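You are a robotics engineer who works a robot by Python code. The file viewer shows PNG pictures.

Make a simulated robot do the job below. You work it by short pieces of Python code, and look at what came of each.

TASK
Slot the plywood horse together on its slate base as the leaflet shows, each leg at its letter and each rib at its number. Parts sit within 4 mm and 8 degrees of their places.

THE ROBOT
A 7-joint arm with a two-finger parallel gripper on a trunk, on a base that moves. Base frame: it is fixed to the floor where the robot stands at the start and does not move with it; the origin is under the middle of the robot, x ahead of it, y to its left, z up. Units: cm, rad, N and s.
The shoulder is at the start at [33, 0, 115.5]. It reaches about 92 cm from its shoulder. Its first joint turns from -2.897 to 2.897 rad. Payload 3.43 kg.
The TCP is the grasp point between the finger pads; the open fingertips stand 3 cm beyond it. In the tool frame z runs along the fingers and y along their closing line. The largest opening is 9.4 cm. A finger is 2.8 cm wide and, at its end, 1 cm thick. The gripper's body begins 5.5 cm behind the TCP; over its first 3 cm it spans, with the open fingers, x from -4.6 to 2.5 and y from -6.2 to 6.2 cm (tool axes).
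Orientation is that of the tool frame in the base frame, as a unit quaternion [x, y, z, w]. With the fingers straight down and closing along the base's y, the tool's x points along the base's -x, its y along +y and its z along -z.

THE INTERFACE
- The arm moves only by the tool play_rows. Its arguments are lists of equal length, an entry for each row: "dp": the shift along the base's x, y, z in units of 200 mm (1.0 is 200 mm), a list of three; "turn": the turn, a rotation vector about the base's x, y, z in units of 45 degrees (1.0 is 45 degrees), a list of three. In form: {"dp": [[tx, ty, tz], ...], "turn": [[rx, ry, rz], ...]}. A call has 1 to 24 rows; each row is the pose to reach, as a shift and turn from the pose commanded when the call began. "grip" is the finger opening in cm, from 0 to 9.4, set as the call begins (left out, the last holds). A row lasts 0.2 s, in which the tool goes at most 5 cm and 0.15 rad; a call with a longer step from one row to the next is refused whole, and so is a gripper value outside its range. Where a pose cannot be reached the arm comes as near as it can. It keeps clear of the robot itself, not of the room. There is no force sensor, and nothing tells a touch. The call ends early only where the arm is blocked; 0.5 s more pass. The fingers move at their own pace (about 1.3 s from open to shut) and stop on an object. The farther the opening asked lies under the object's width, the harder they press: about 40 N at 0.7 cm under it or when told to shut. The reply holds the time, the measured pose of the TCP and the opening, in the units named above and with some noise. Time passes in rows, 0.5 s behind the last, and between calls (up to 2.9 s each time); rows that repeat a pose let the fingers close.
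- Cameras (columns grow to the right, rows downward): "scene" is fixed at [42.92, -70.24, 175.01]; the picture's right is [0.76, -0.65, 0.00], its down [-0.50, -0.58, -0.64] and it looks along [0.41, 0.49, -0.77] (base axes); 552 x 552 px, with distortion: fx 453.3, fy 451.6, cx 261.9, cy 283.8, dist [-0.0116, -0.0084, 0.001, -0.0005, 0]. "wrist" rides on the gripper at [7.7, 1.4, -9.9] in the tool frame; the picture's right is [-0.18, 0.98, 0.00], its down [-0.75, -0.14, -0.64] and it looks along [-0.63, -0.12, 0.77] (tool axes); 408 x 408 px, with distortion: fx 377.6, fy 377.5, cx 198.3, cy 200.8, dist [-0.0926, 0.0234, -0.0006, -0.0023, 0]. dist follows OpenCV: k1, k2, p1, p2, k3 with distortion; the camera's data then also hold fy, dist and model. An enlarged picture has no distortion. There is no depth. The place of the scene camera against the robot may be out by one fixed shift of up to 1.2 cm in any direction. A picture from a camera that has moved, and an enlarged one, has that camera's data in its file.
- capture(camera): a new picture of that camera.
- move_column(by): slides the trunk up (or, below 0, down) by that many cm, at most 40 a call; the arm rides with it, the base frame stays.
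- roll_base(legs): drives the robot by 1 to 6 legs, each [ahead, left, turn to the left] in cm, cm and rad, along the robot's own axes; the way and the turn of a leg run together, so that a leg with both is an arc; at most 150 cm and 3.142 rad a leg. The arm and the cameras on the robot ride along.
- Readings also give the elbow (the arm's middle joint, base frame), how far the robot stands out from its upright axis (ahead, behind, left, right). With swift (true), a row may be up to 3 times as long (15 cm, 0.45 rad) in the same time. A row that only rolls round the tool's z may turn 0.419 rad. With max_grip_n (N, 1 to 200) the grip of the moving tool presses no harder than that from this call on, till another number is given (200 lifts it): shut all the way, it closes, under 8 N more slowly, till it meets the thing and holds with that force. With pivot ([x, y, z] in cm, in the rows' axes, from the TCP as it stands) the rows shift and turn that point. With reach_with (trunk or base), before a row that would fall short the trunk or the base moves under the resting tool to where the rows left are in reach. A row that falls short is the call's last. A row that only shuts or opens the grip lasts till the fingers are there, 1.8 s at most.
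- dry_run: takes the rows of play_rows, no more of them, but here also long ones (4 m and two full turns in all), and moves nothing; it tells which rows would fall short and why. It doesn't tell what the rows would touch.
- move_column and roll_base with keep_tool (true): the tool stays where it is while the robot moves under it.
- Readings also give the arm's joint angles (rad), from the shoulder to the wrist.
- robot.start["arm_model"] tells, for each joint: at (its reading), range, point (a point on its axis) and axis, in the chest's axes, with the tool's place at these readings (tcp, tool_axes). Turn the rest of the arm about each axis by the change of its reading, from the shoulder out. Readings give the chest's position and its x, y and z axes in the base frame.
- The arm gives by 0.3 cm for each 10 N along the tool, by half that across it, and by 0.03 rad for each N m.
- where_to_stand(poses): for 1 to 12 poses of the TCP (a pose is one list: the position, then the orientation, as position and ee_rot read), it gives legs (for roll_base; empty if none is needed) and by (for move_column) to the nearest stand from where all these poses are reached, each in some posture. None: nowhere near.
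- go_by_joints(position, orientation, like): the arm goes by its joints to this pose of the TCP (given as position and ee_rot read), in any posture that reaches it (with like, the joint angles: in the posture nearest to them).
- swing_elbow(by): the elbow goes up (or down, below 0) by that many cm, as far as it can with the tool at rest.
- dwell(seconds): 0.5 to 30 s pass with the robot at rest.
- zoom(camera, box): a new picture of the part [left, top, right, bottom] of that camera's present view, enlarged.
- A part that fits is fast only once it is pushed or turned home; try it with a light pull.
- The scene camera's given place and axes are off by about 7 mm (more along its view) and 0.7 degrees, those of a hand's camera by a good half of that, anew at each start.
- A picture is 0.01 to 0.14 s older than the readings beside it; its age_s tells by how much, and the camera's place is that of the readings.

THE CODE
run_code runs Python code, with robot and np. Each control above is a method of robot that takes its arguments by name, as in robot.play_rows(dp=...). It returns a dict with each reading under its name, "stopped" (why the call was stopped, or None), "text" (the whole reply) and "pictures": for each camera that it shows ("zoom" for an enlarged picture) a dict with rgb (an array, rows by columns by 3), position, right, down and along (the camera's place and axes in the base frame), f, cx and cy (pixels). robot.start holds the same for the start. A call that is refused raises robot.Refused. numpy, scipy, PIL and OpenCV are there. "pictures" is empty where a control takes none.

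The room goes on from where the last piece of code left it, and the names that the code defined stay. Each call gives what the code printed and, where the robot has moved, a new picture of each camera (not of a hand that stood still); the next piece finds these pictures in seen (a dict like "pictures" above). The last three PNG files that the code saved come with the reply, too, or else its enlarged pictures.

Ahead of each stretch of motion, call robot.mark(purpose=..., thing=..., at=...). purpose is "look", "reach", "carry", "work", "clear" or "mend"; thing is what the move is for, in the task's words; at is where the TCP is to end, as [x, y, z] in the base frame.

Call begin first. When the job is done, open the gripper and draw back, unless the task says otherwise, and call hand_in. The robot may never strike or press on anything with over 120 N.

Request:
begin()

```text
The code runs in /workdir/runs/start0.
time: 0.0
position: [54.36, 36.56, 114.51]
ee_rot: [0.0, 1.0, 0.0, 0.0]
width: 9.39
joint angles: [-1.888, 1.66, 1.11, 1.717, -1.74, -2.011, 0.113]
elbow: [24.53, 36.16, 120.54]
trunk travel left (down, up): [-35.0, 26.0]
robot x, y, heading: [-0.03, -0.2, -0.002]
stands out: [58.9, 45.0, 47.2, 29.0]
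chest position: [33.0, -0.14, 115.44]
chest axes: [[1.0, 0.0, -0.0001], [0.0, 1.0, -0.0002], [0.0001, 0.0002, 1.0]]
at 0 s; pictures: scene, wrist
```

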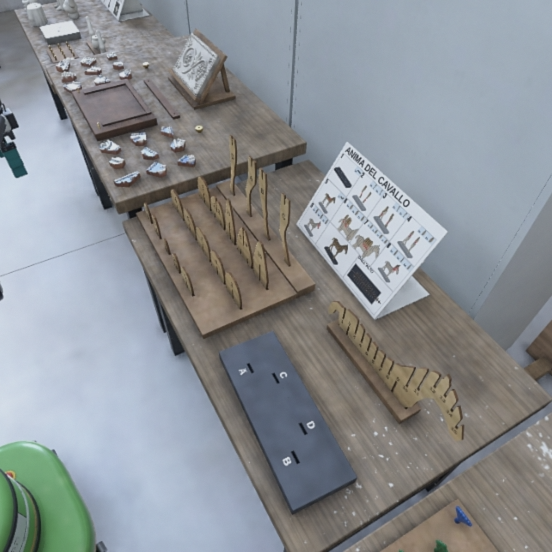

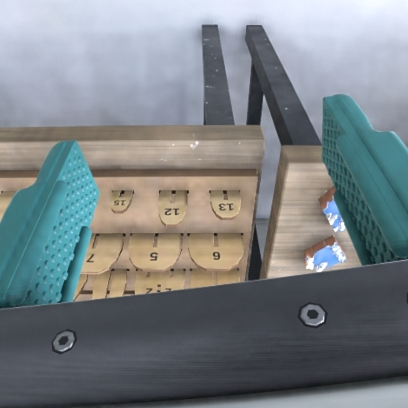

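```python
print(robot.start.keys())
for k,v in robot.start.items():
    if k!='pictures': print(k, v)
for c,p in robot.start['pictures'].items():
    print(c,{k:v for k,v in p.items() if k!='rgb'})
r=robot.zoom(camera='scene',box=[290,135,450,325])
print(r['text'])
print({k:v for k,v in r['pictures']['zoom'].items() if k!='rgb'}, r['pictures']['zoom']['rgb'].shape)
```

```text
dict_keys(['stopped', 'text', 'time', 'position', 'ee_rot', 'width', 'joint angles', 'elbow', 'trunk travel left (down, up)', 'robot x, y, heading', 'stands out', 'chest position', 'chest axes', 'pictures', 'arm_model'])
stopped None
text time: 0.0
position: [54.36, 36.56, 114.51]
ee_rot: [0.0, 1.0, 0.0, 0.0]
width: 9.39
joint angles: [-1.888, 1.66, 1.11, 1.717, -1.74, -2.011, 0.113]
elbow: [24.53, 36.16, 120.54]
trunk travel left (down, up): [-35.0, 26.0]
robot x, y, heading: [-0.03, -0.2, -0.002]
stands out: [58.9, 45.0, 47.2, 29.0]
chest position: [33.0, -0.14, 115.44]
chest axes: [[1.0, 0.0, -0.0001], [0.0, 1.0, -0.0002], [0.0001, 0.0002, 1.0]]
time 0.0
position [54.36, 36.56, 114.51]
ee_rot [0.0, 1.0, 0.0, 0.0]
width 9.39
joint angles [-1.888, 1.66, 1.11, 1.717, -1.74, -2.011, 0.113]
elbow [24.53, 36.16, 120.54]
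trunk travel left (down, up) [-35.0, 26.0]
robot x, y, heading [-0.03, -0.2, -0.002]
stands out [58.9, 45.0, 47.2, 29.0]
chest position [33.0, -0.14, 115.44]
chest axes [[1.0, 0.0, -0.0001], [0.0, 1.0, -0.0002], [0.0001, 0.0002, 1.0]]
arm_model {'at': [-1.88862, 1.65998, 1.11003, 1.71671, -1.7394, -2.0101, 0.11327], 'range': [[-2.86234, 2.86234], [-1.15192, 2.16421], [-2.56563, 2.56563], [0.03491, 2.56563], [-2.86234, 2.86234], [-2.00713, 2.00713], [-3.00197, 3.00197]], 'point': [[-0.01, -0.02, 10.03], [-0.01, -0.02, 0.03], [-3.48, 10.51, 1.02], [-8.32, 35.99, 4.99], [0.46, 40.71, 10.04], [21.31, 36.58, 19.55], [21.31, 36.58, 12.55]], 'axis': [[0.0001, 0.0002, -1.0], [0.9499, 0.3124, 0.0001], [-0.3112, 0.9462, 0.0891], [0.3975, 0.2148, -0.8921], [0.8993, 0.1021, 0.4253], [0.1131, -0.9936, -0.0006], [-0.0001, 0.0006, -1.0]], 'slides': [False, False, False, False, False, False, False], 'tcp': [21.31, 36.59, -0.95], 'tool_axes': [[-1.0, -0.0002, 0.0001], [-0.0002, 1.0, 0.0006], [-0.0001, 0.0006, -1.0]]}
scene {'position': array([ 42.92, -70.24, 175.01]), 'right': array([ 0.7602, -0.6497,  0.    ]), 'down': array([-0.4999, -0.5849, -0.6387]), 'along': array([ 0.415 ,  0.4856, -0.7694]), 'f': 453.3, 'cx': 261.9, 'cy': 283.8, 'fy': 451.6, 'dist': array([-0.0116, -0.0084,  0.001 , -0.0005,  0.    ]), 'model': 'radial', 'age_s': 0.048}
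wrist {'position': array([ 46.55,  38.04, 124.48]), 'right': array([ 1.833e-01,  9.830e-01, -7.000e-04]), 'down': array([ 0.7546, -0.1403,  0.641 ]), 'along': array([ 0.63  , -0.1181, -0.7676]), 'f': 377.6, 'cx': 198.3, 'cy': 200.8, 'fy': 377.5, 'dist': array([-0.0926,  0.0234, -0.0006, -0.0023,  0.    ]), 'model': 'radial', 'age_s': 0.043}
2.88 times; it has an f, cx and cy of its own
{'position': array([ 42.92, -70.24, 175.01]), 'right': array([ 0.7602, -0.6497,  0.    ]), 'down': array([-0.4999, -0.5849, -0.6387]), 'along': array([ 0.415 ,  0.4856, -0.7694]), 'f': 1305.9, 'cx': -36.9, 'cy': 432.8, 'age_s': 0.048} (552, 552, 3)
at 0 s; pictures: 002_zoom.png
```

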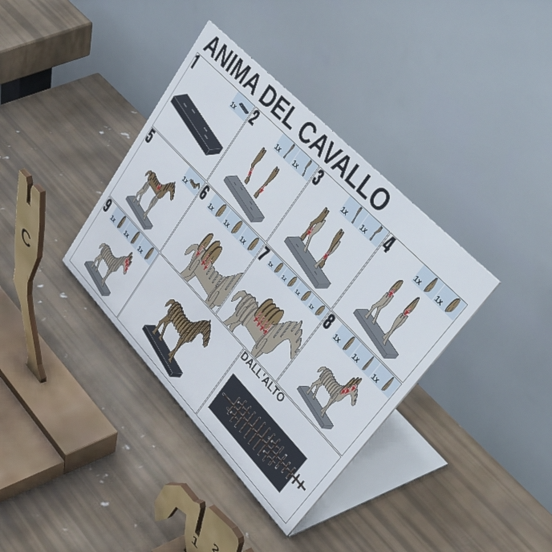

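```python
from PIL import Image
import cv2, os
def Z(box,cam='scene',name=None,scale=1):
    r=robot.zoom(camera=cam,box=[int(b) for b in box])
    p=r['pictures']['zoom']
    if name:
        im=Image.fromarray(p['rgb'].astype(np.uint8))
        if scale!=1: im=im.resize((int(im.width*scale),int(im.height*scale)),Image.LANCZOS)
        im.save(name)
    return p
a=Z([310,140,402,232],name='a.png',scale=2)
b=Z([355,185,447,277],name='b.png',scale=2)
c=Z([296,190,388,282],name='c.png',scale=2)
```

```text
at 0 s; pictures: a.png, b.png, c.png
```

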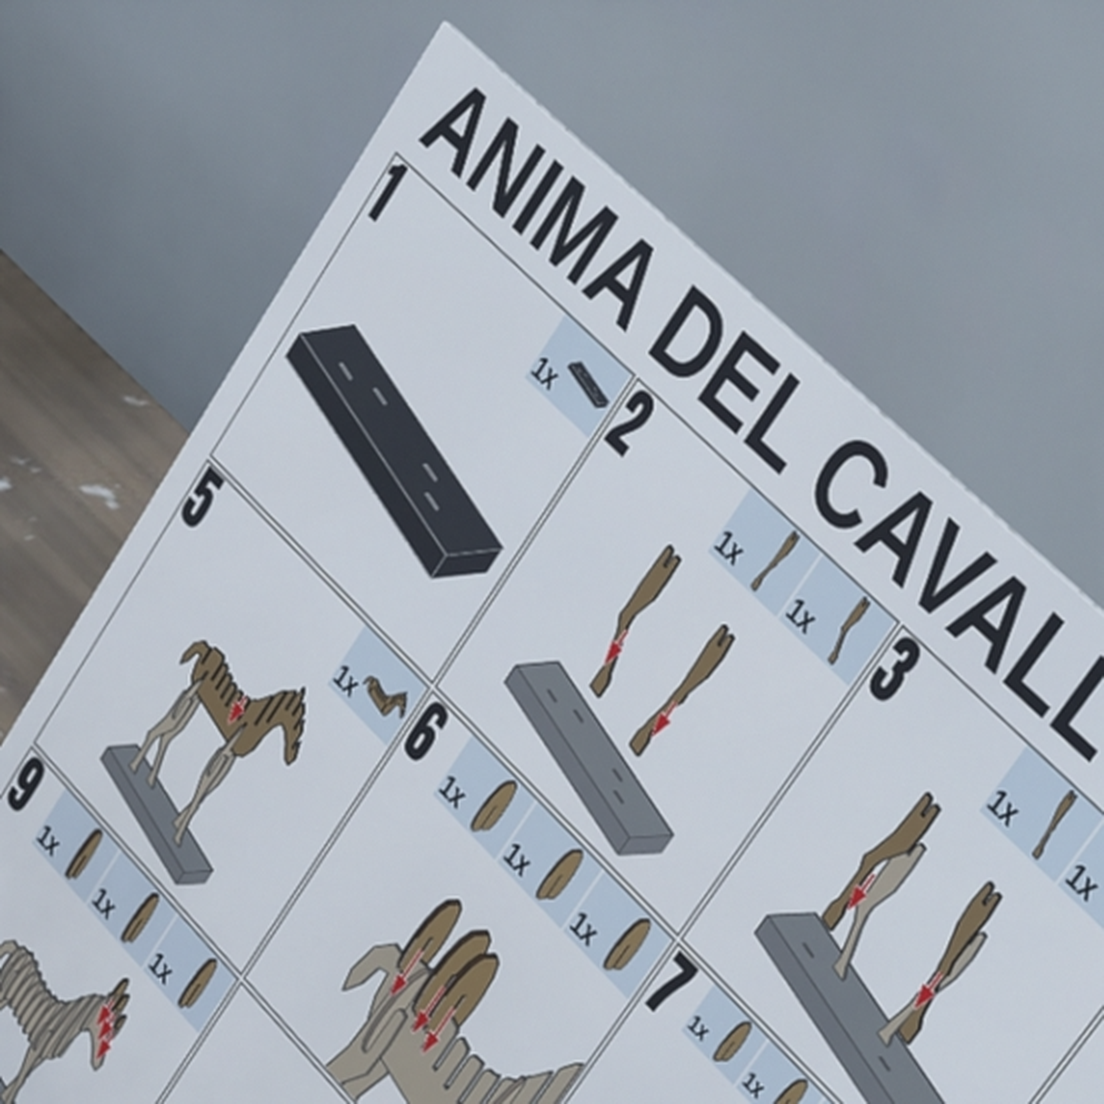

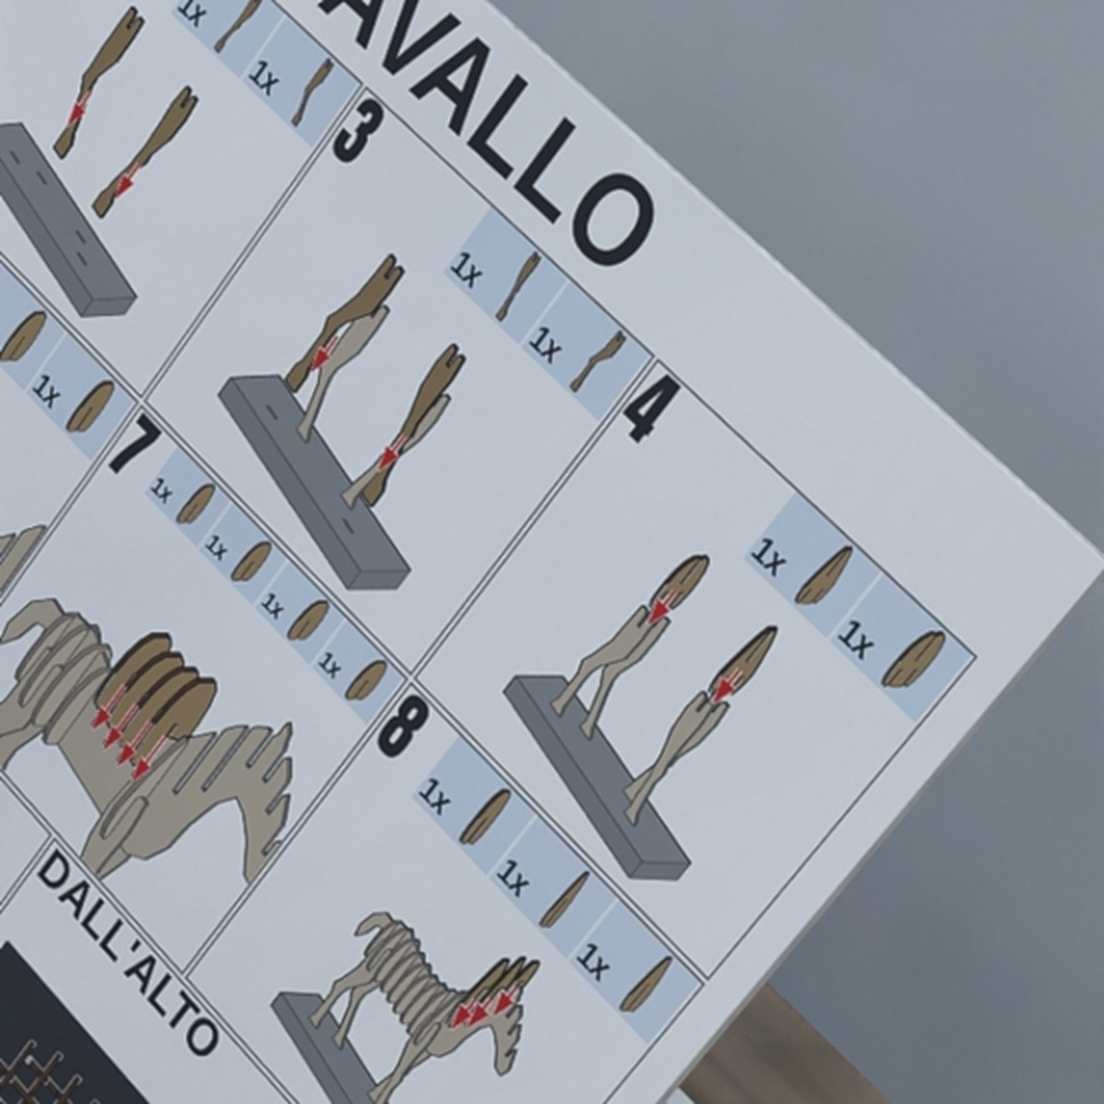

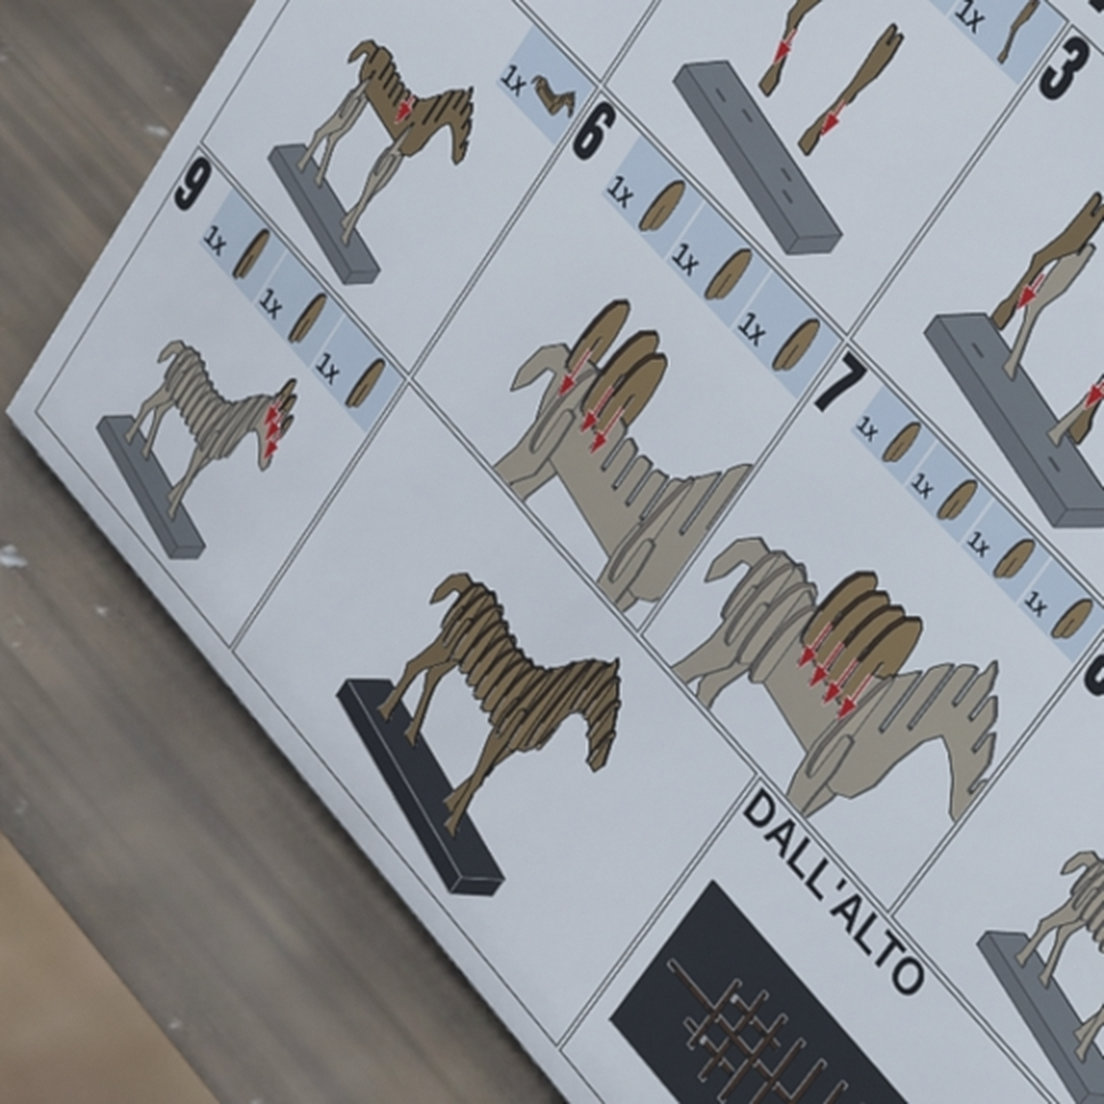

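```python
a=Z([125,125,335,335],name='a.png',scale=2)
b=Z([315,290,475,450],name='b.png',scale=2)
c=Z([195,325,385,515],name='c.png',scale=2)
```

```text
at 0 s; pictures: a.png, b.png, c.png
```

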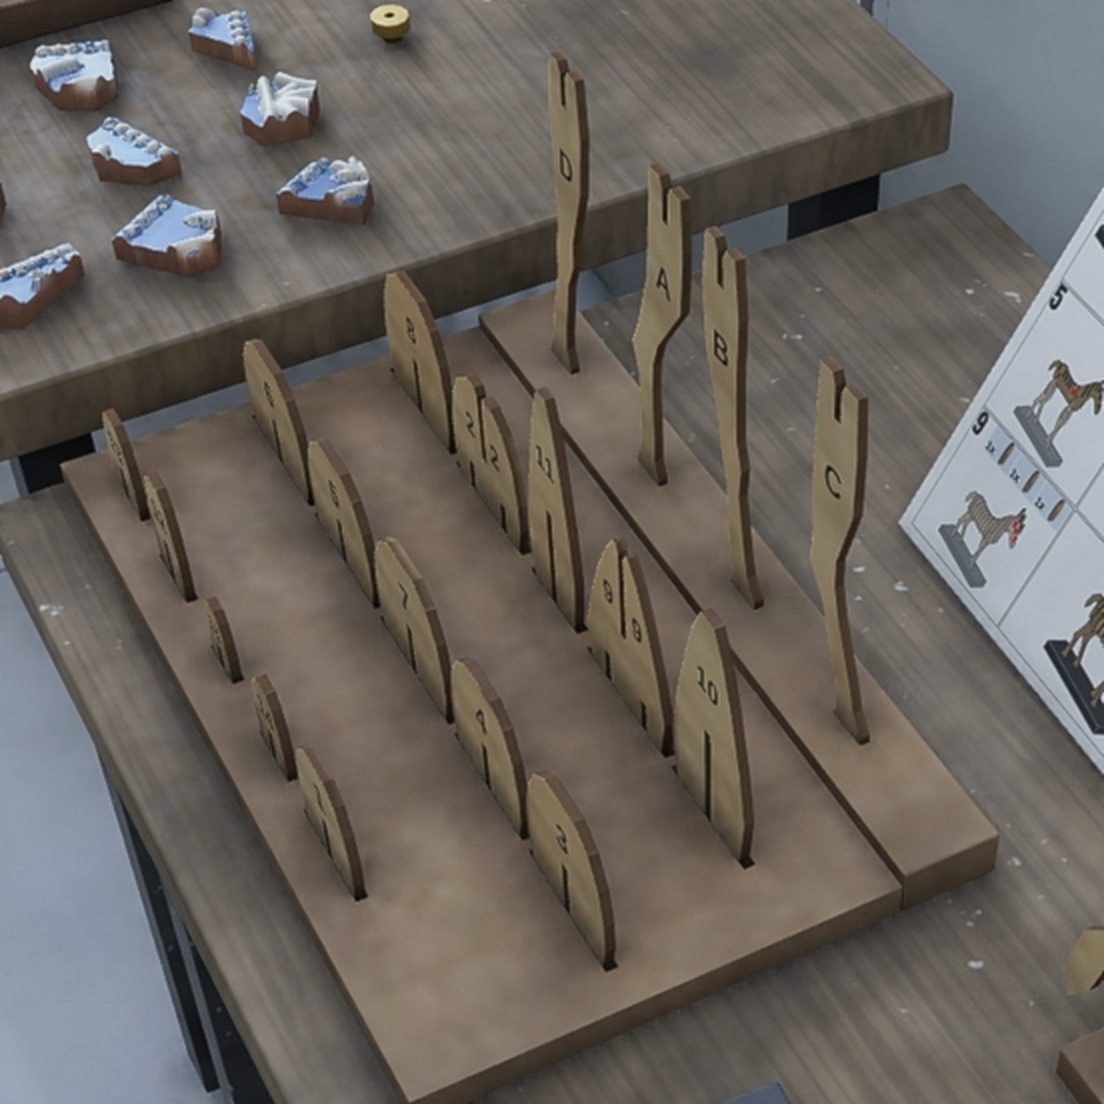

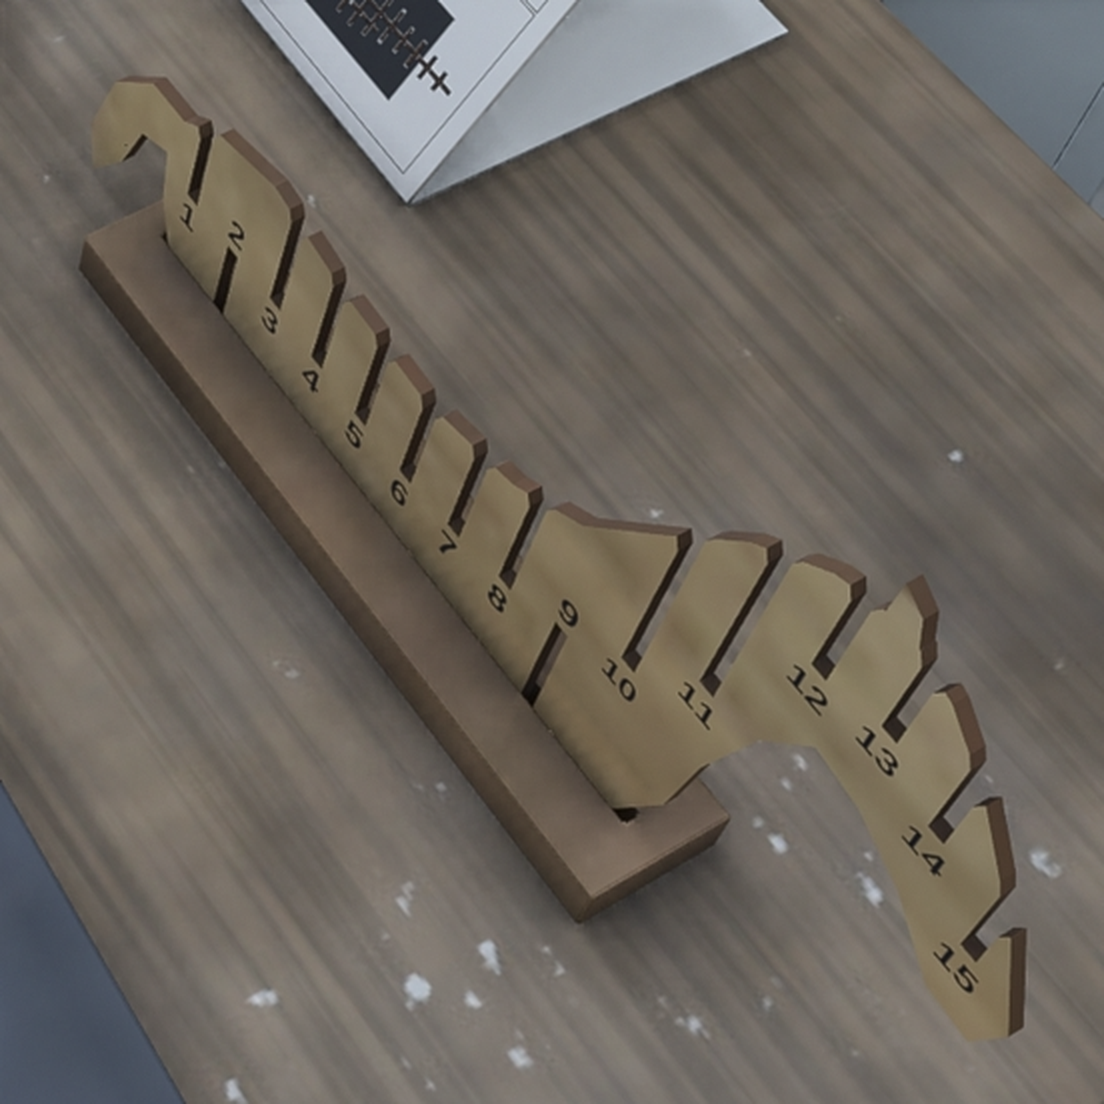

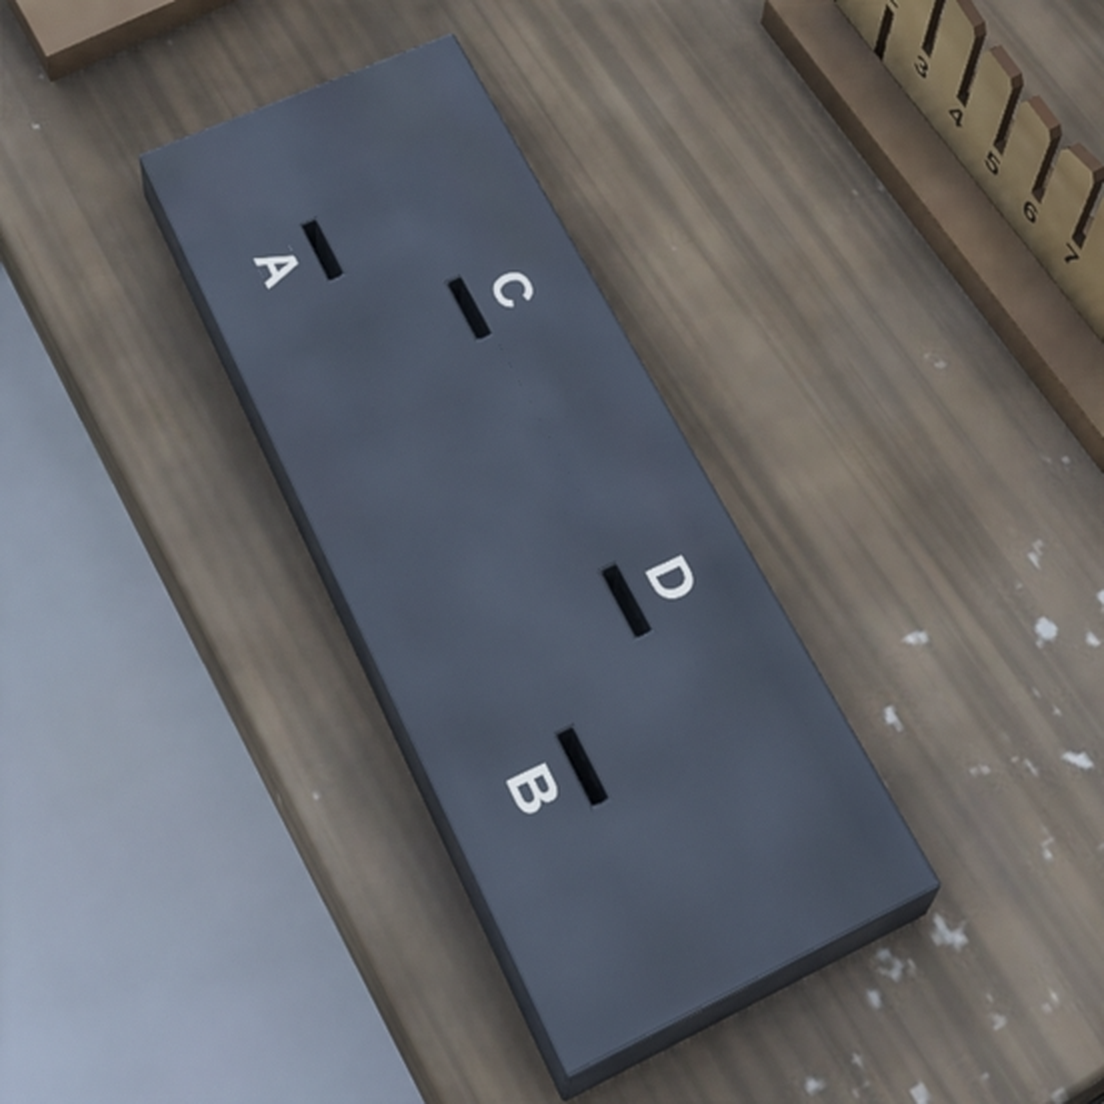

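```python
w0=Z([70,110,290,330],cam='wrist',name='a.png',scale=2)
print({k:v for k,v in w0.items() if k!='rgb'}, w0['rgb'].shape)
s0=Z([125,160,245,280],name='b.png',scale=2)
print({k:v for k,v in s0.items() if k!='rgb'})
w1=Z([0,0,408,408],cam='wrist',name='c.png',scale=2.5)
print({k:v for k,v in w1.items() if k!='rgb'}, w1['rgb'].shape)
```

```text
{'position': array([ 46.55,  38.04, 124.48]), 'right': array([ 1.833e-01,  9.830e-01, -7.000e-04]), 'down': array([ 0.7546, -0.1403,  0.641 ]), 'along': array([ 0.63  , -0.1181, -0.7676]), 'f': 687.2, 'cx': 237.8, 'cy': 167.6, 'age_s': 0.043} (408, 408, 3)
{'position': array([ 42.92, -70.24, 175.01]), 'right': array([ 0.7602, -0.6497,  0.    ]), 'down': array([-0.4999, -0.5849, -0.6387]), 'along': array([ 0.415 ,  0.4856, -0.7694]), 'f': 2070.2, 'cx': 627.8, 'cy': 569.2, 'age_s': 0.048}
{'position': array([ 46.55,  38.04, 124.48]), 'right': array([ 1.833e-01,  9.830e-01, -7.000e-04]), 'down': array([ 0.7546, -0.1403,  0.641 ]), 'along': array([ 0.63  , -0.1181, -0.7676]), 'f': 356.9, 'cx': 196.7, 'cy': 200.2, 'age_s': 0.043} (408, 408, 3)
at 0 s; pictures: a.png, b.png, c.png
```

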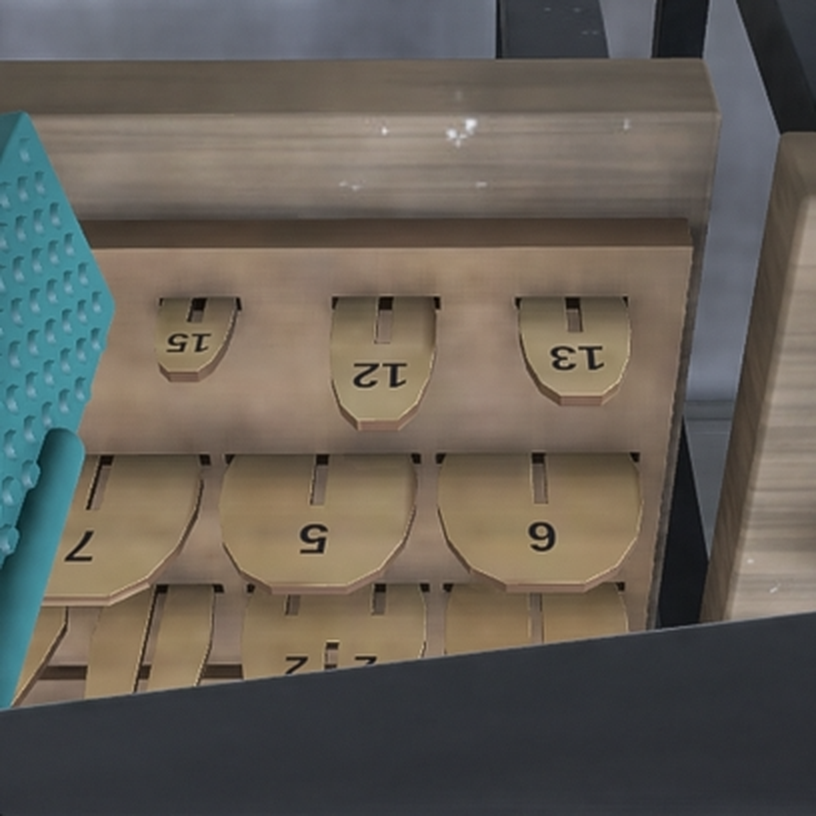

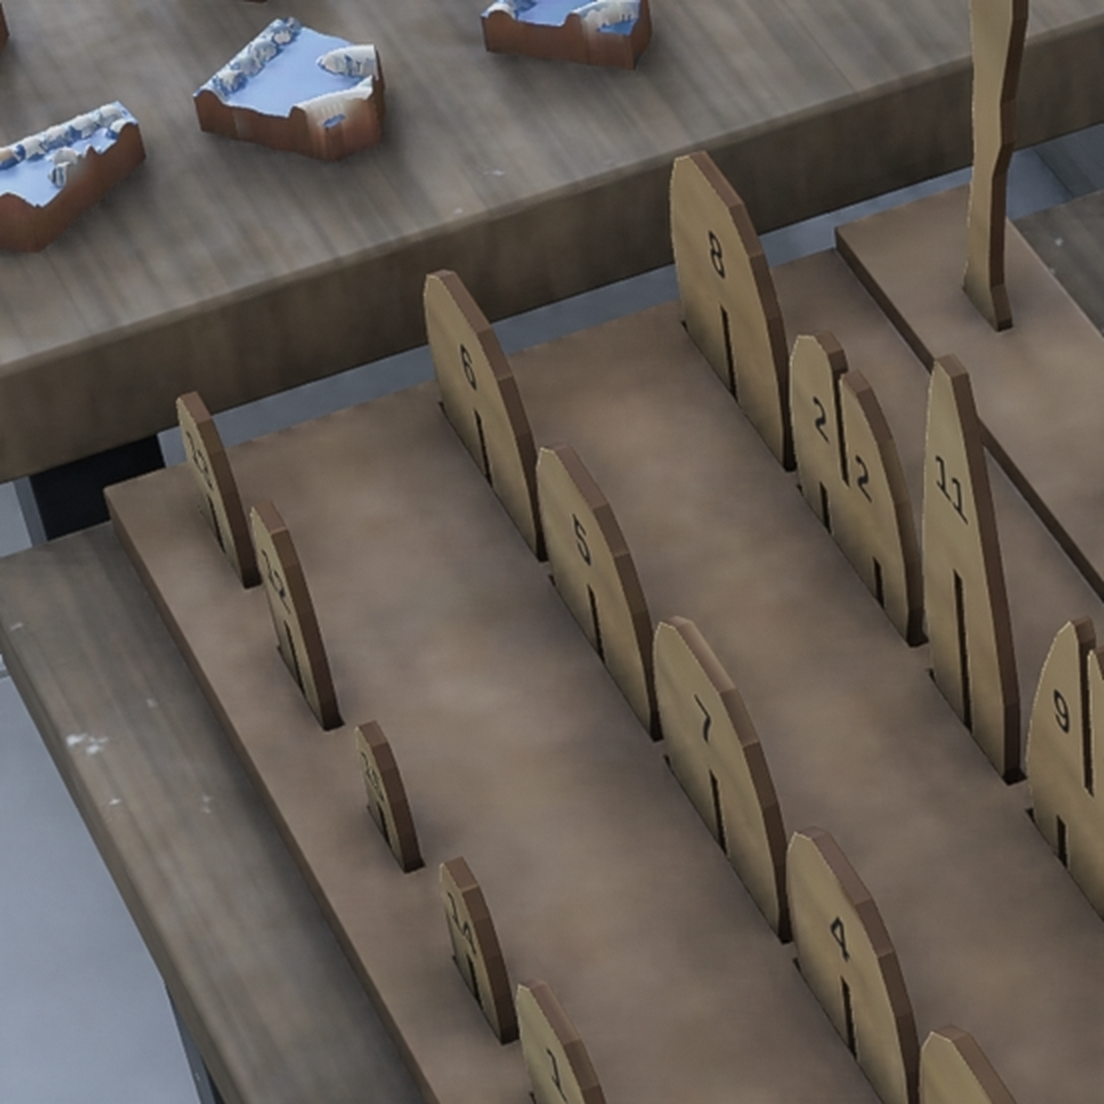

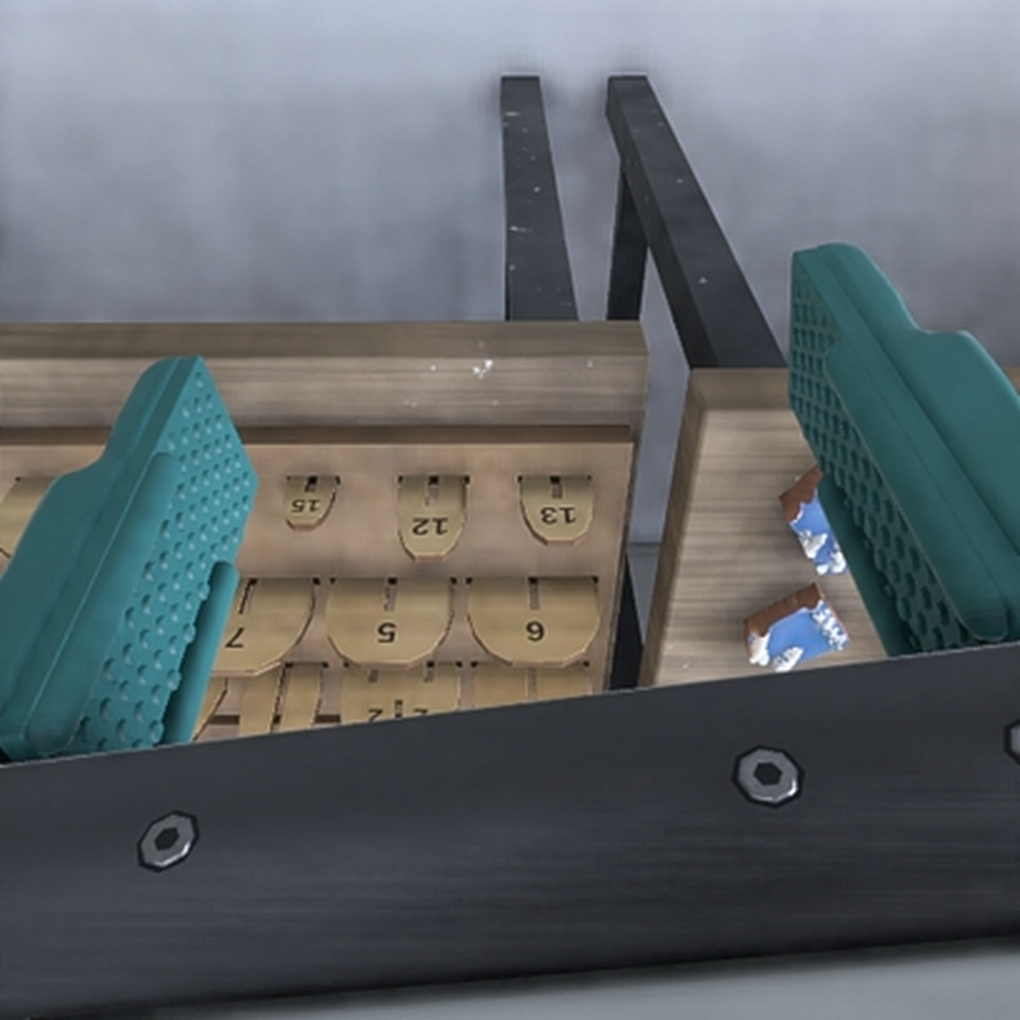

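```python
import pickle
from scipy.spatial.transform import Rotation as Rot
from scipy.optimize import least_squares
np.set_printoptions(precision=3,suppress=True,linewidth=160)
def Rm(p):
    M=np.array([p['right'],p['down'],p['along']],float)
    U,_,Vt=np.linalg.svd(M); return U@Vt
def ray(p,uv,s=1):
    # uv in a picture that was upscaled by s (pixel-centre convention)
    u=(uv[0]+0.5)/s-0.5; v=(uv[1]+0.5)/s-0.5
    x=(u-p['cx'])/p['f']; y=(v-p['cy'])/p.get('fy',p['f'])
    if 'dist' in p:
        x,y=cv2.undistortPoints(np.array([[[x,y]]],float),np.eye(3),np.array(p['dist'],float))[0,0]
    d=Rm(p).T@np.array([x,y,1.]); return np.array(p['position'],float),d/np.linalg.norm(d)
def proj(p,X,s=1):
    X=np.atleast_2d(X); c=(X-p['position'])@Rm(p).T
    x=c[:,0]/c[:,2]; y=c[:,1]/c[:,2]
    if 'dist' in p:
        k1,k2,p1,p2,k3=p['dist']; r2=x*x+y*y; g=1+k1*r2+k2*r2*r2+k3*r2**3
        x,y=x*g+2*p1*x*y+p2*(r2+2*x*x), y*g+p1*(r2+2*y*y)+2*p2*x*y
    return (np.c_[x*p['f']+p['cx'],y*p.get('fy',p['f'])+p['cy']]+0.5)*s-0.5
def tri(rays):
    A=np.zeros((3,3));b=np.zeros(3)
    for o,d in rays:
        M=np.eye(3)-np.outer(d,d);A+=M;b+=M@o
    X=np.linalg.solve(A,b)
    return X,[float(np.linalg.norm(np.cross(X-o,d))) for o,d in rays]
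def onz(r,z):
    o,d=r; return o+d*(z-o[2])/d[2]
def onplane(r,P,n):
    o,d=r; return o+d*np.dot(np.array(P)-o,n)/np.dot(d,n)
pairs={'corner':((692,247),(104,489)),'13':((515,297),(246,587)),'12':((331,296),(326,730)),'15':((159,297),(405,872)),'6':((436,454),(540,561)),'5':((226,454),(655,741)),'speck':((471,125),(75,740))}
for k,(a_,b_) in pairs.items():
    print(k,*tri([ray(w0,a_,2),ray(s0,b_,2)]))
```

```text
corner [83.768 40.941 76.299] [0.7260976013665592, 0.7260976013665444]
13 [84.753 32.909 76.696] [0.6971014312176483, 0.6971014312176342]
12 [82.965 24.92  76.976] [0.6775034875147198, 0.6775034875146634]
15 [81.344 17.527 77.252] [0.6083008959042069, 0.6083008959041744]
6 [93.418 27.462 76.758] [0.49975469044655557, 0.499754690446528]
5 [91.244 17.44  77.015] [0.45845894650154895, 0.45845894650150065]
speck [77.041 32.369 74.609] [0.7923943193979657, 0.792394319397959]
at 0 s; pictures: none, as the robot has not moved
```

```python
SR=Z([125,125,335,335]); SS=Z([315,290,475,450]); SB=Z([195,325,385,515]); SL=Z([290,135,450,325])
def P2(p,uv,z,s=2): return onz(ray(p,uv,s),z)
zt=74.5
print('base corners');
for uv in [(140,158),(454,36),(940,884),(567,1076)]: print(P2(SB,uv,zt+2.4))
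print('base bottom', P2(SB,(566,1100),zt), P2(SB,(927,915),zt))
for k,uv in dict(A=(322,250),C=(469,308),D=(626,601),B=(583,767)).items(): print(k,P2(SB,uv,zt+2.4))
print('rack');
for uv in [(62,464),(405,1100),(903,885),(479,317),(998,838)]: print(P2(SR,uv,76.5))
for k,uv in dict(D=(566,360),A=(652,470),B=(747,594),C=(852,726)).items(): print(k,P2(SR,uv,77.5))
print('spine stand')
for uv in [(86,238),(583,897),(731,818),(165,237),(625,820)]: print(P2(SS,uv,76.5))
print('leaflet',P2(SL,(63,261),zt,1),P2(SL,(290,535),zt,1),P2(SL,(447,465),zt,1))
sc=robot.start['pictures']['scene']
print('table',[P2(sc,uv,zt,1) for uv in [(124,221),(308,160),(551,402),(283,545)]])
```

```text
base corners
[ 73.137 -18.277  76.9  ]
[ 87.667 -22.379  76.9  ]
[ 76.821 -61.087  76.9  ]
[ 62.296 -57.004  76.9  ]
base bottom [ 62.217 -57.223  74.5  ] [ 76.471 -61.285  74.5  ]
A [ 76.275 -26.861  76.9  ]
C [ 79.192 -32.925  76.9  ]
D [ 75.481 -46.2    76.9  ]
B [ 69.901 -49.719  76.9  ]
rack
[84.498 41.373 76.5  ]
[ 73.174 -10.881  76.5  ]
[101.274 -17.001  76.5  ]
[112.954  36.176  76.5  ]
[107.412 -17.975  76.5  ]
D [113.858  27.936  77.5  ]
A [111.355  16.201  77.5  ]
B [108.7     4.233  77.5  ]
C [106.302  -7.456  77.5  ]
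spine stand
[100.082 -29.869  76.5  ]
[ 93.619 -58.932  76.5  ]
[ 99.592 -60.414  76.5  ]
[102.422 -31.809  76.5  ]
[ 96.831 -58.147  76.5  ]
leaflet [121.948   4.963  74.5  ] [112.366 -36.243  74.5  ] [130.523 -40.746  74.5  ]
table [array([80.311, 42.764, 74.5  ]), array([149.491,  27.912,  74.5  ]), array([125.693, -79.474,  74.5  ]), array([ 57.077, -60.038,  74.5  ])]
at 0 s; pictures: 013_zoom.png, 014_zoom.png, 015_zoom.png
```

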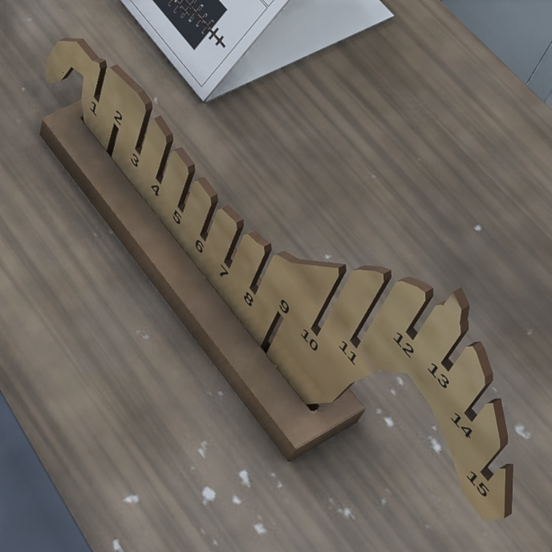

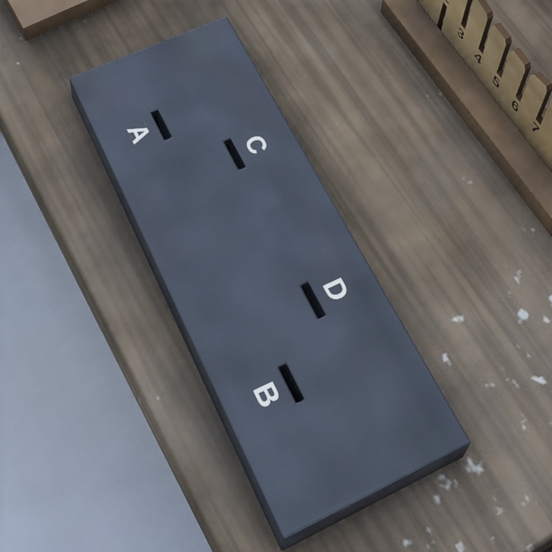

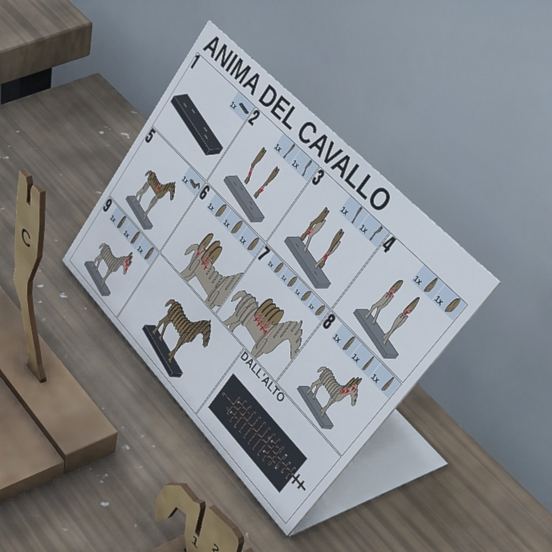

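```python
from PIL import ImageDraw, ImageFont
def ortho(p,O,e1,e2,r1,r2,ppc=40,grid=1,name=None,lab=True):
    O=np.array(O,float);e1=np.array(e1,float);e2=np.array(e2,float)
    W=int((r1[1]-r1[0])*ppc);H=int((r2[1]-r2[0])*ppc)
    a=r1[0]+(np.arange(W)+0.5)/ppc; b=r2[1]-(np.arange(H)+0.5)/ppc
    A,B=np.meshgrid(a,b); X=O+A.reshape(-1,1)*e1+B.reshape(-1,1)*e2
    uv=proj(p,X).astype(np.float32)
    im=cv2.remap(p['rgb'].astype(np.uint8),uv[:,0].reshape(H,W),uv[:,1].reshape(H,W),cv2.INTER_CUBIC)
    raw=im.copy()
    if grid:
        I=Image.fromarray(im);d=ImageDraw.Draw(I,'RGBA')
        for t in np.arange(np.ceil(r1[0]/grid)*grid,r1[1],grid):
            x=(t-r1[0])*ppc; d.line([(x,0),(x,H)],fill=(0,255,255,60)); d.text((x+2,2),'%g'%round(t,2),fill=(255,255,0,255))
        for t in np.arange(np.ceil(r2[0]/grid)*grid,r2[1],grid):
            y=(r2[1]-t)*ppc; d.line([(0,y),(W,y)],fill=(0,255,255,60)); d.text((2,y+1),'%g'%round(t,2),fill=(255,255,0,255))
        im=np.array(I)
    if name: Image.fromarray(im).save(name)
    return im if grid else raw
ez=np.array([0,0,1.])
def uvax(deg):
    t=np.radians(deg); return np.array([np.cos(t),np.sin(t),0]),np.array([-np.sin(t),np.cos(t),0])
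ur,vr=uvax(-12.1)
L1=Z([205,125,305,225]); L2=Z([225,165,330,270])
O=np.array([106.302,-7.456,0])-0.3*ur
i1=ortho(L1,O,-vr,ez,(-42,-18),(75,103),ppc=36,name='a.png')
i2=ortho(L2,O,-vr,ez,(-18,6),(75,103),ppc=36,name='b.png')
O2=np.array([102.422,-31.809,0])
ortho(SS,O2,-vr,ez,(-8,40),(74,98),ppc=28,name='c.png');
```

```text
at 0 s; pictures: a.png, b.png, c.png
```

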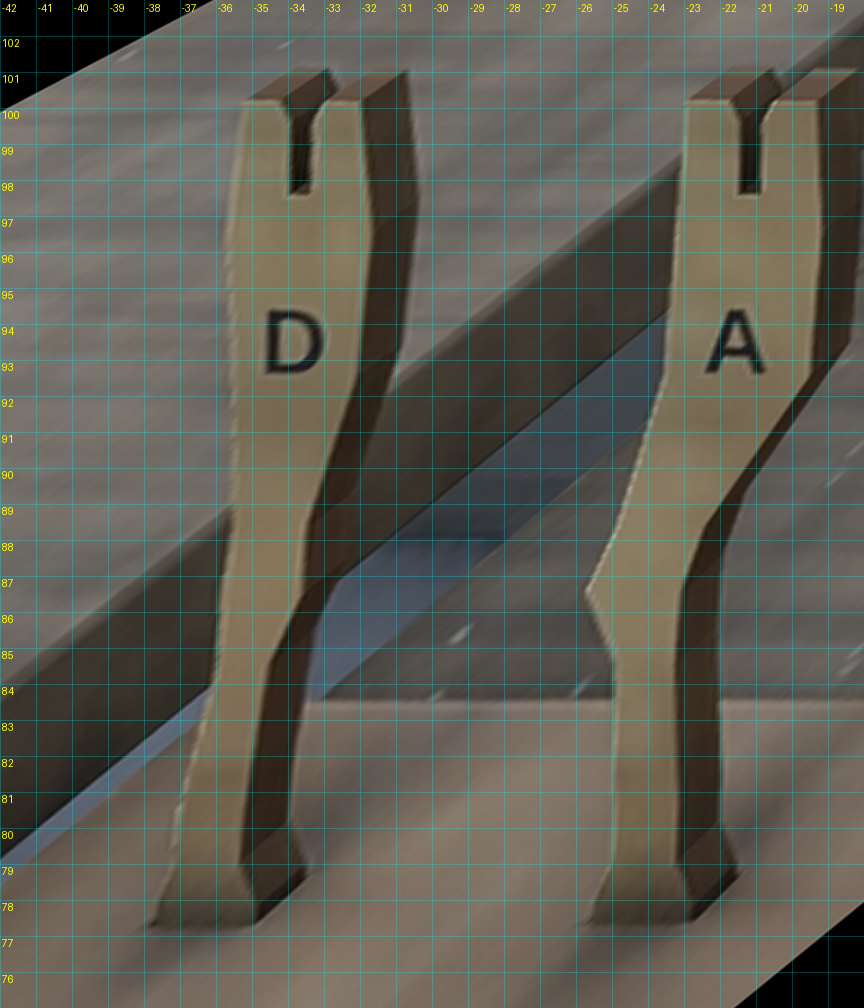

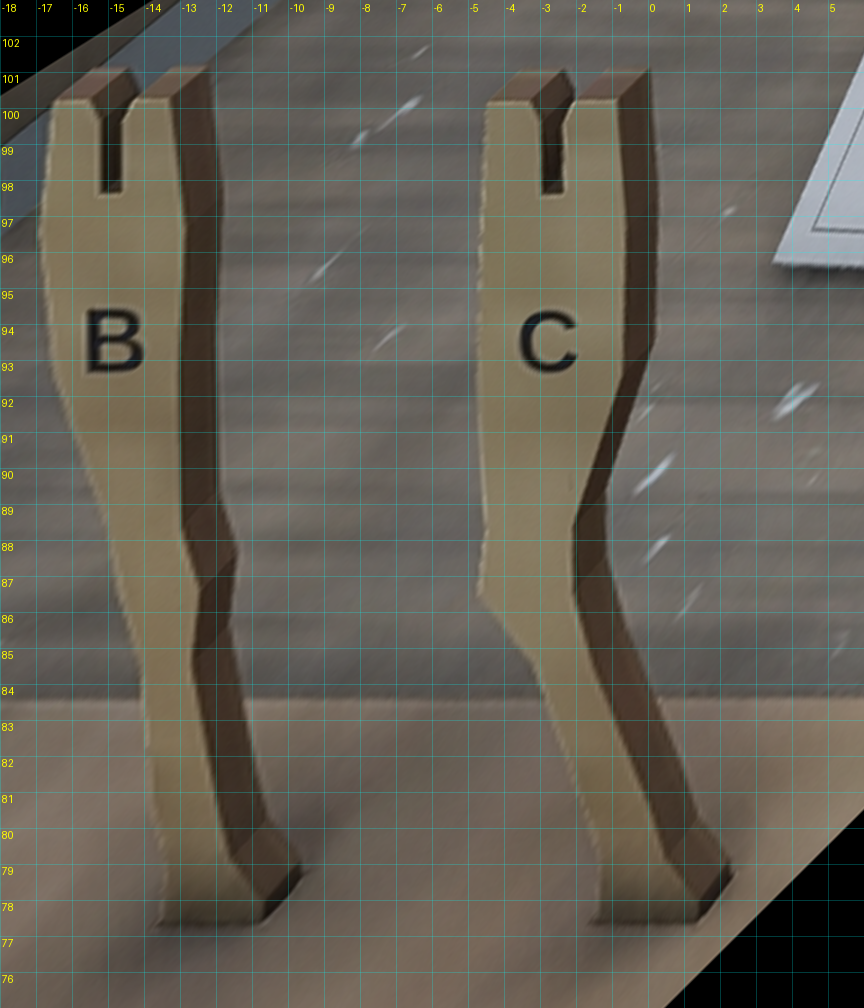

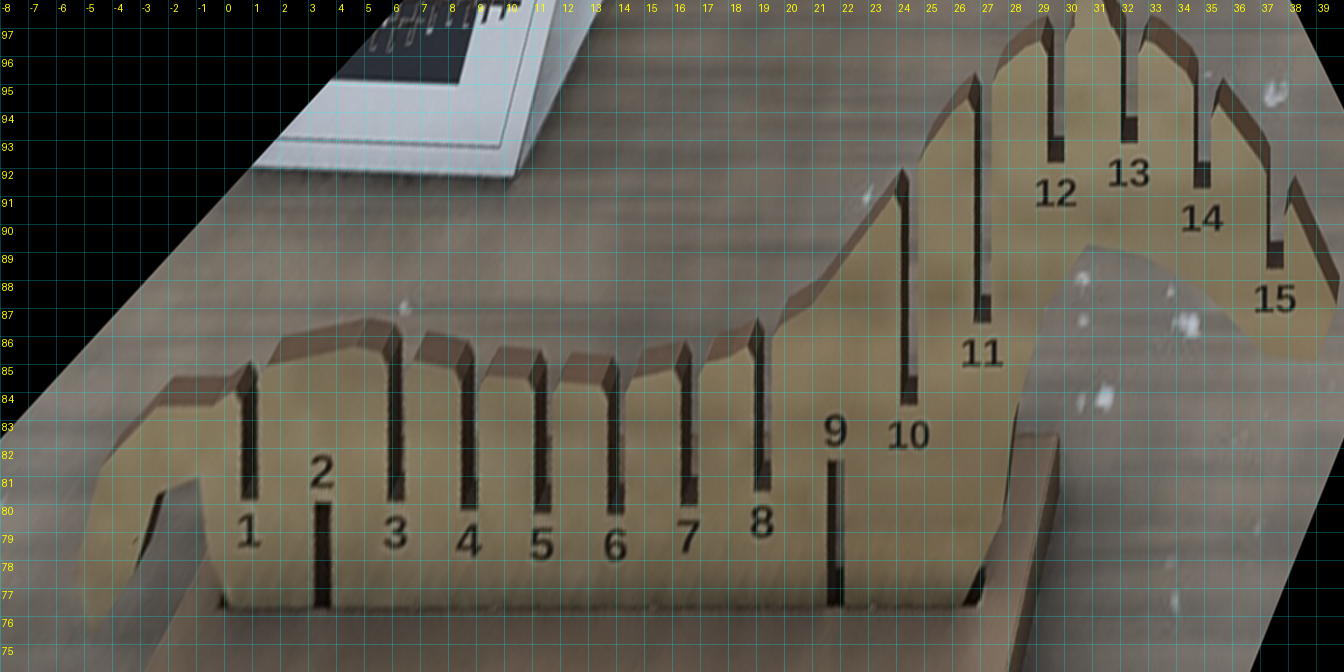

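```python
R1=Z([130,190,240,300]); R2=Z([160,180,290,310]); R3=Z([190,170,310,290])
pts={'13':(246,587),'12':(326,730),'15':(405,872),'6':(540,561),'5':(655,741),'7':(784,943),'8':(789,471),'2':(914,648),'11':(1010,784)}
for k,uv in pts.items():
    X=P2(s0,uv,76.5); print(k,X, X@ur, X@vr)
for k,uv in {'1':(357,900),'3':(608,969),'10':(744,867)}.items():
    X=P2(SR,uv,76.5); print(k,X, X@ur, X@vr)
```

```text
13 [85.556 33.707 76.5  ] 76.58971480452398 50.89215994186383
12 [83.865 25.892 76.5  ] 76.57435703268462 42.89658004704286
15 [82.276 18.61  76.5  ] 76.5473684374042 35.44312087348639
6 [94.079 28.171 76.5  ] 86.08359245566334 47.26572967235399
5 [91.986 18.263 76.5  ] 86.11459993494803 37.13901789814104
7 [89.824  8.031 76.5  ] 86.14505035182091 26.681471592684574
8 [103.509  26.325  76.5  ] 95.69160073766392 47.43744528043016
2 [101.349  16.187  76.5  ] 95.70398077912826 37.07228468836528
11 [99.8    8.925 76.5  ] 95.71152704488428 29.646919460282128
1 [78.611  1.035 76.5  ] 76.64753694032821 17.4898191835207
3 [ 85.867 -11.131  76.5  ] 86.29229330873171 7.115186560393083
10 [ 95.651 -10.575  76.5  ] 95.74226365934742 9.710082551353425
at 0 s; pictures: 018_zoom.png, 019_zoom.png, 020_zoom.png
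```

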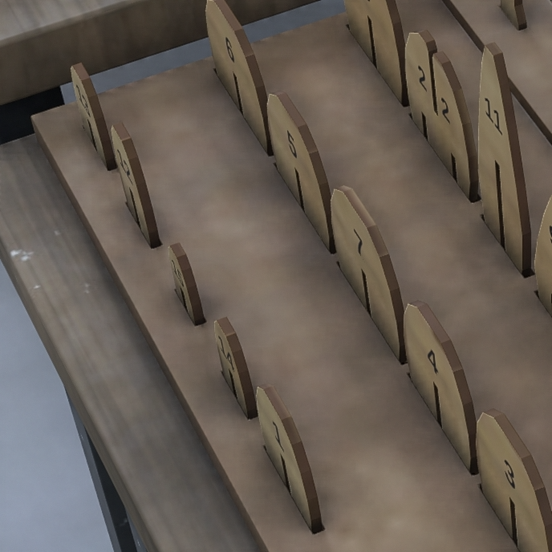

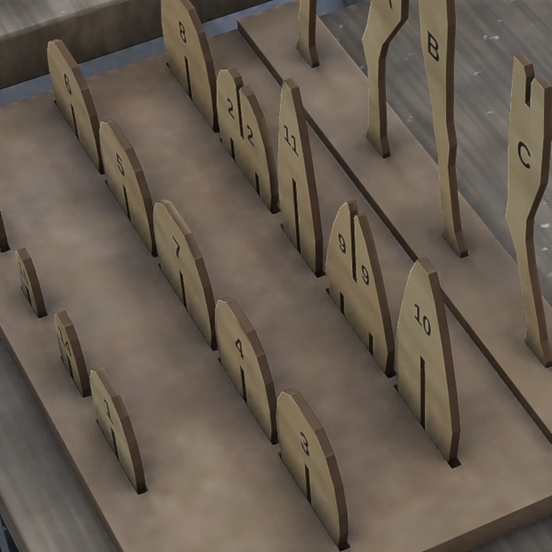

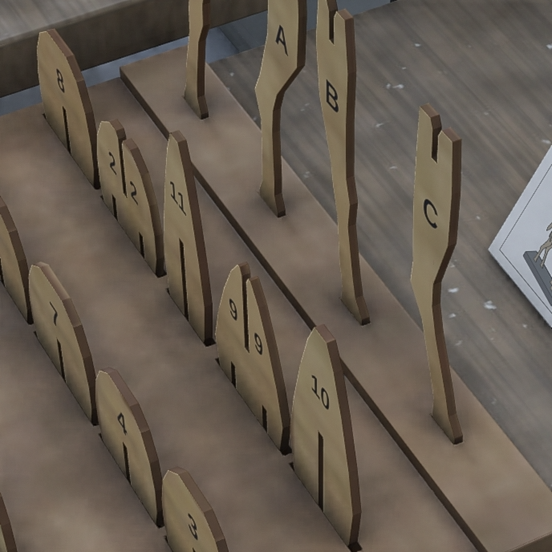

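```python
ur,vr=uvax(-12.25)
def U(X): return np.dot(X,ur),np.dot(X,vr)
for k,uv in pts.items():
    X=P2(s0,uv,76.5); print(k,U(X))
ortho(R1,ur*76.47,-vr,ez,(-58,-15),(75,85),ppc=34,name='a.png')
ortho(R2,ur*86.05,-vr,ez,(-58,-5),(75,87),ppc=28,name='b.png')
ortho(R3,ur*95.62,-vr,ez,(-58,-7),(75,93),ppc=28,name='c.png');
```

```text
13 (np.float64(76.45621712489037), np.float64(51.09249671270908))
12 (np.float64(76.46179176098549), np.float64(43.09690401178605))
15 (np.float64(76.4543163463896), np.float64(35.643399724920386))
6 (np.float64(85.95955620244197), np.float64(47.49093375594969))
5 (np.float64(86.01707521461016), np.float64(37.364337862709256))
7 (np.float64(86.07490328806361), np.float64(26.906907113592407))
8 (np.float64(95.5670820084389), np.float64(47.687802453694594))
2 (np.float64(95.60659790345419), np.float64(37.32270979329052))
11 (np.float64(95.63358368185244), np.float64(29.89738976757328))
at 0 s; pictures: a.png, b.png, c.png
```

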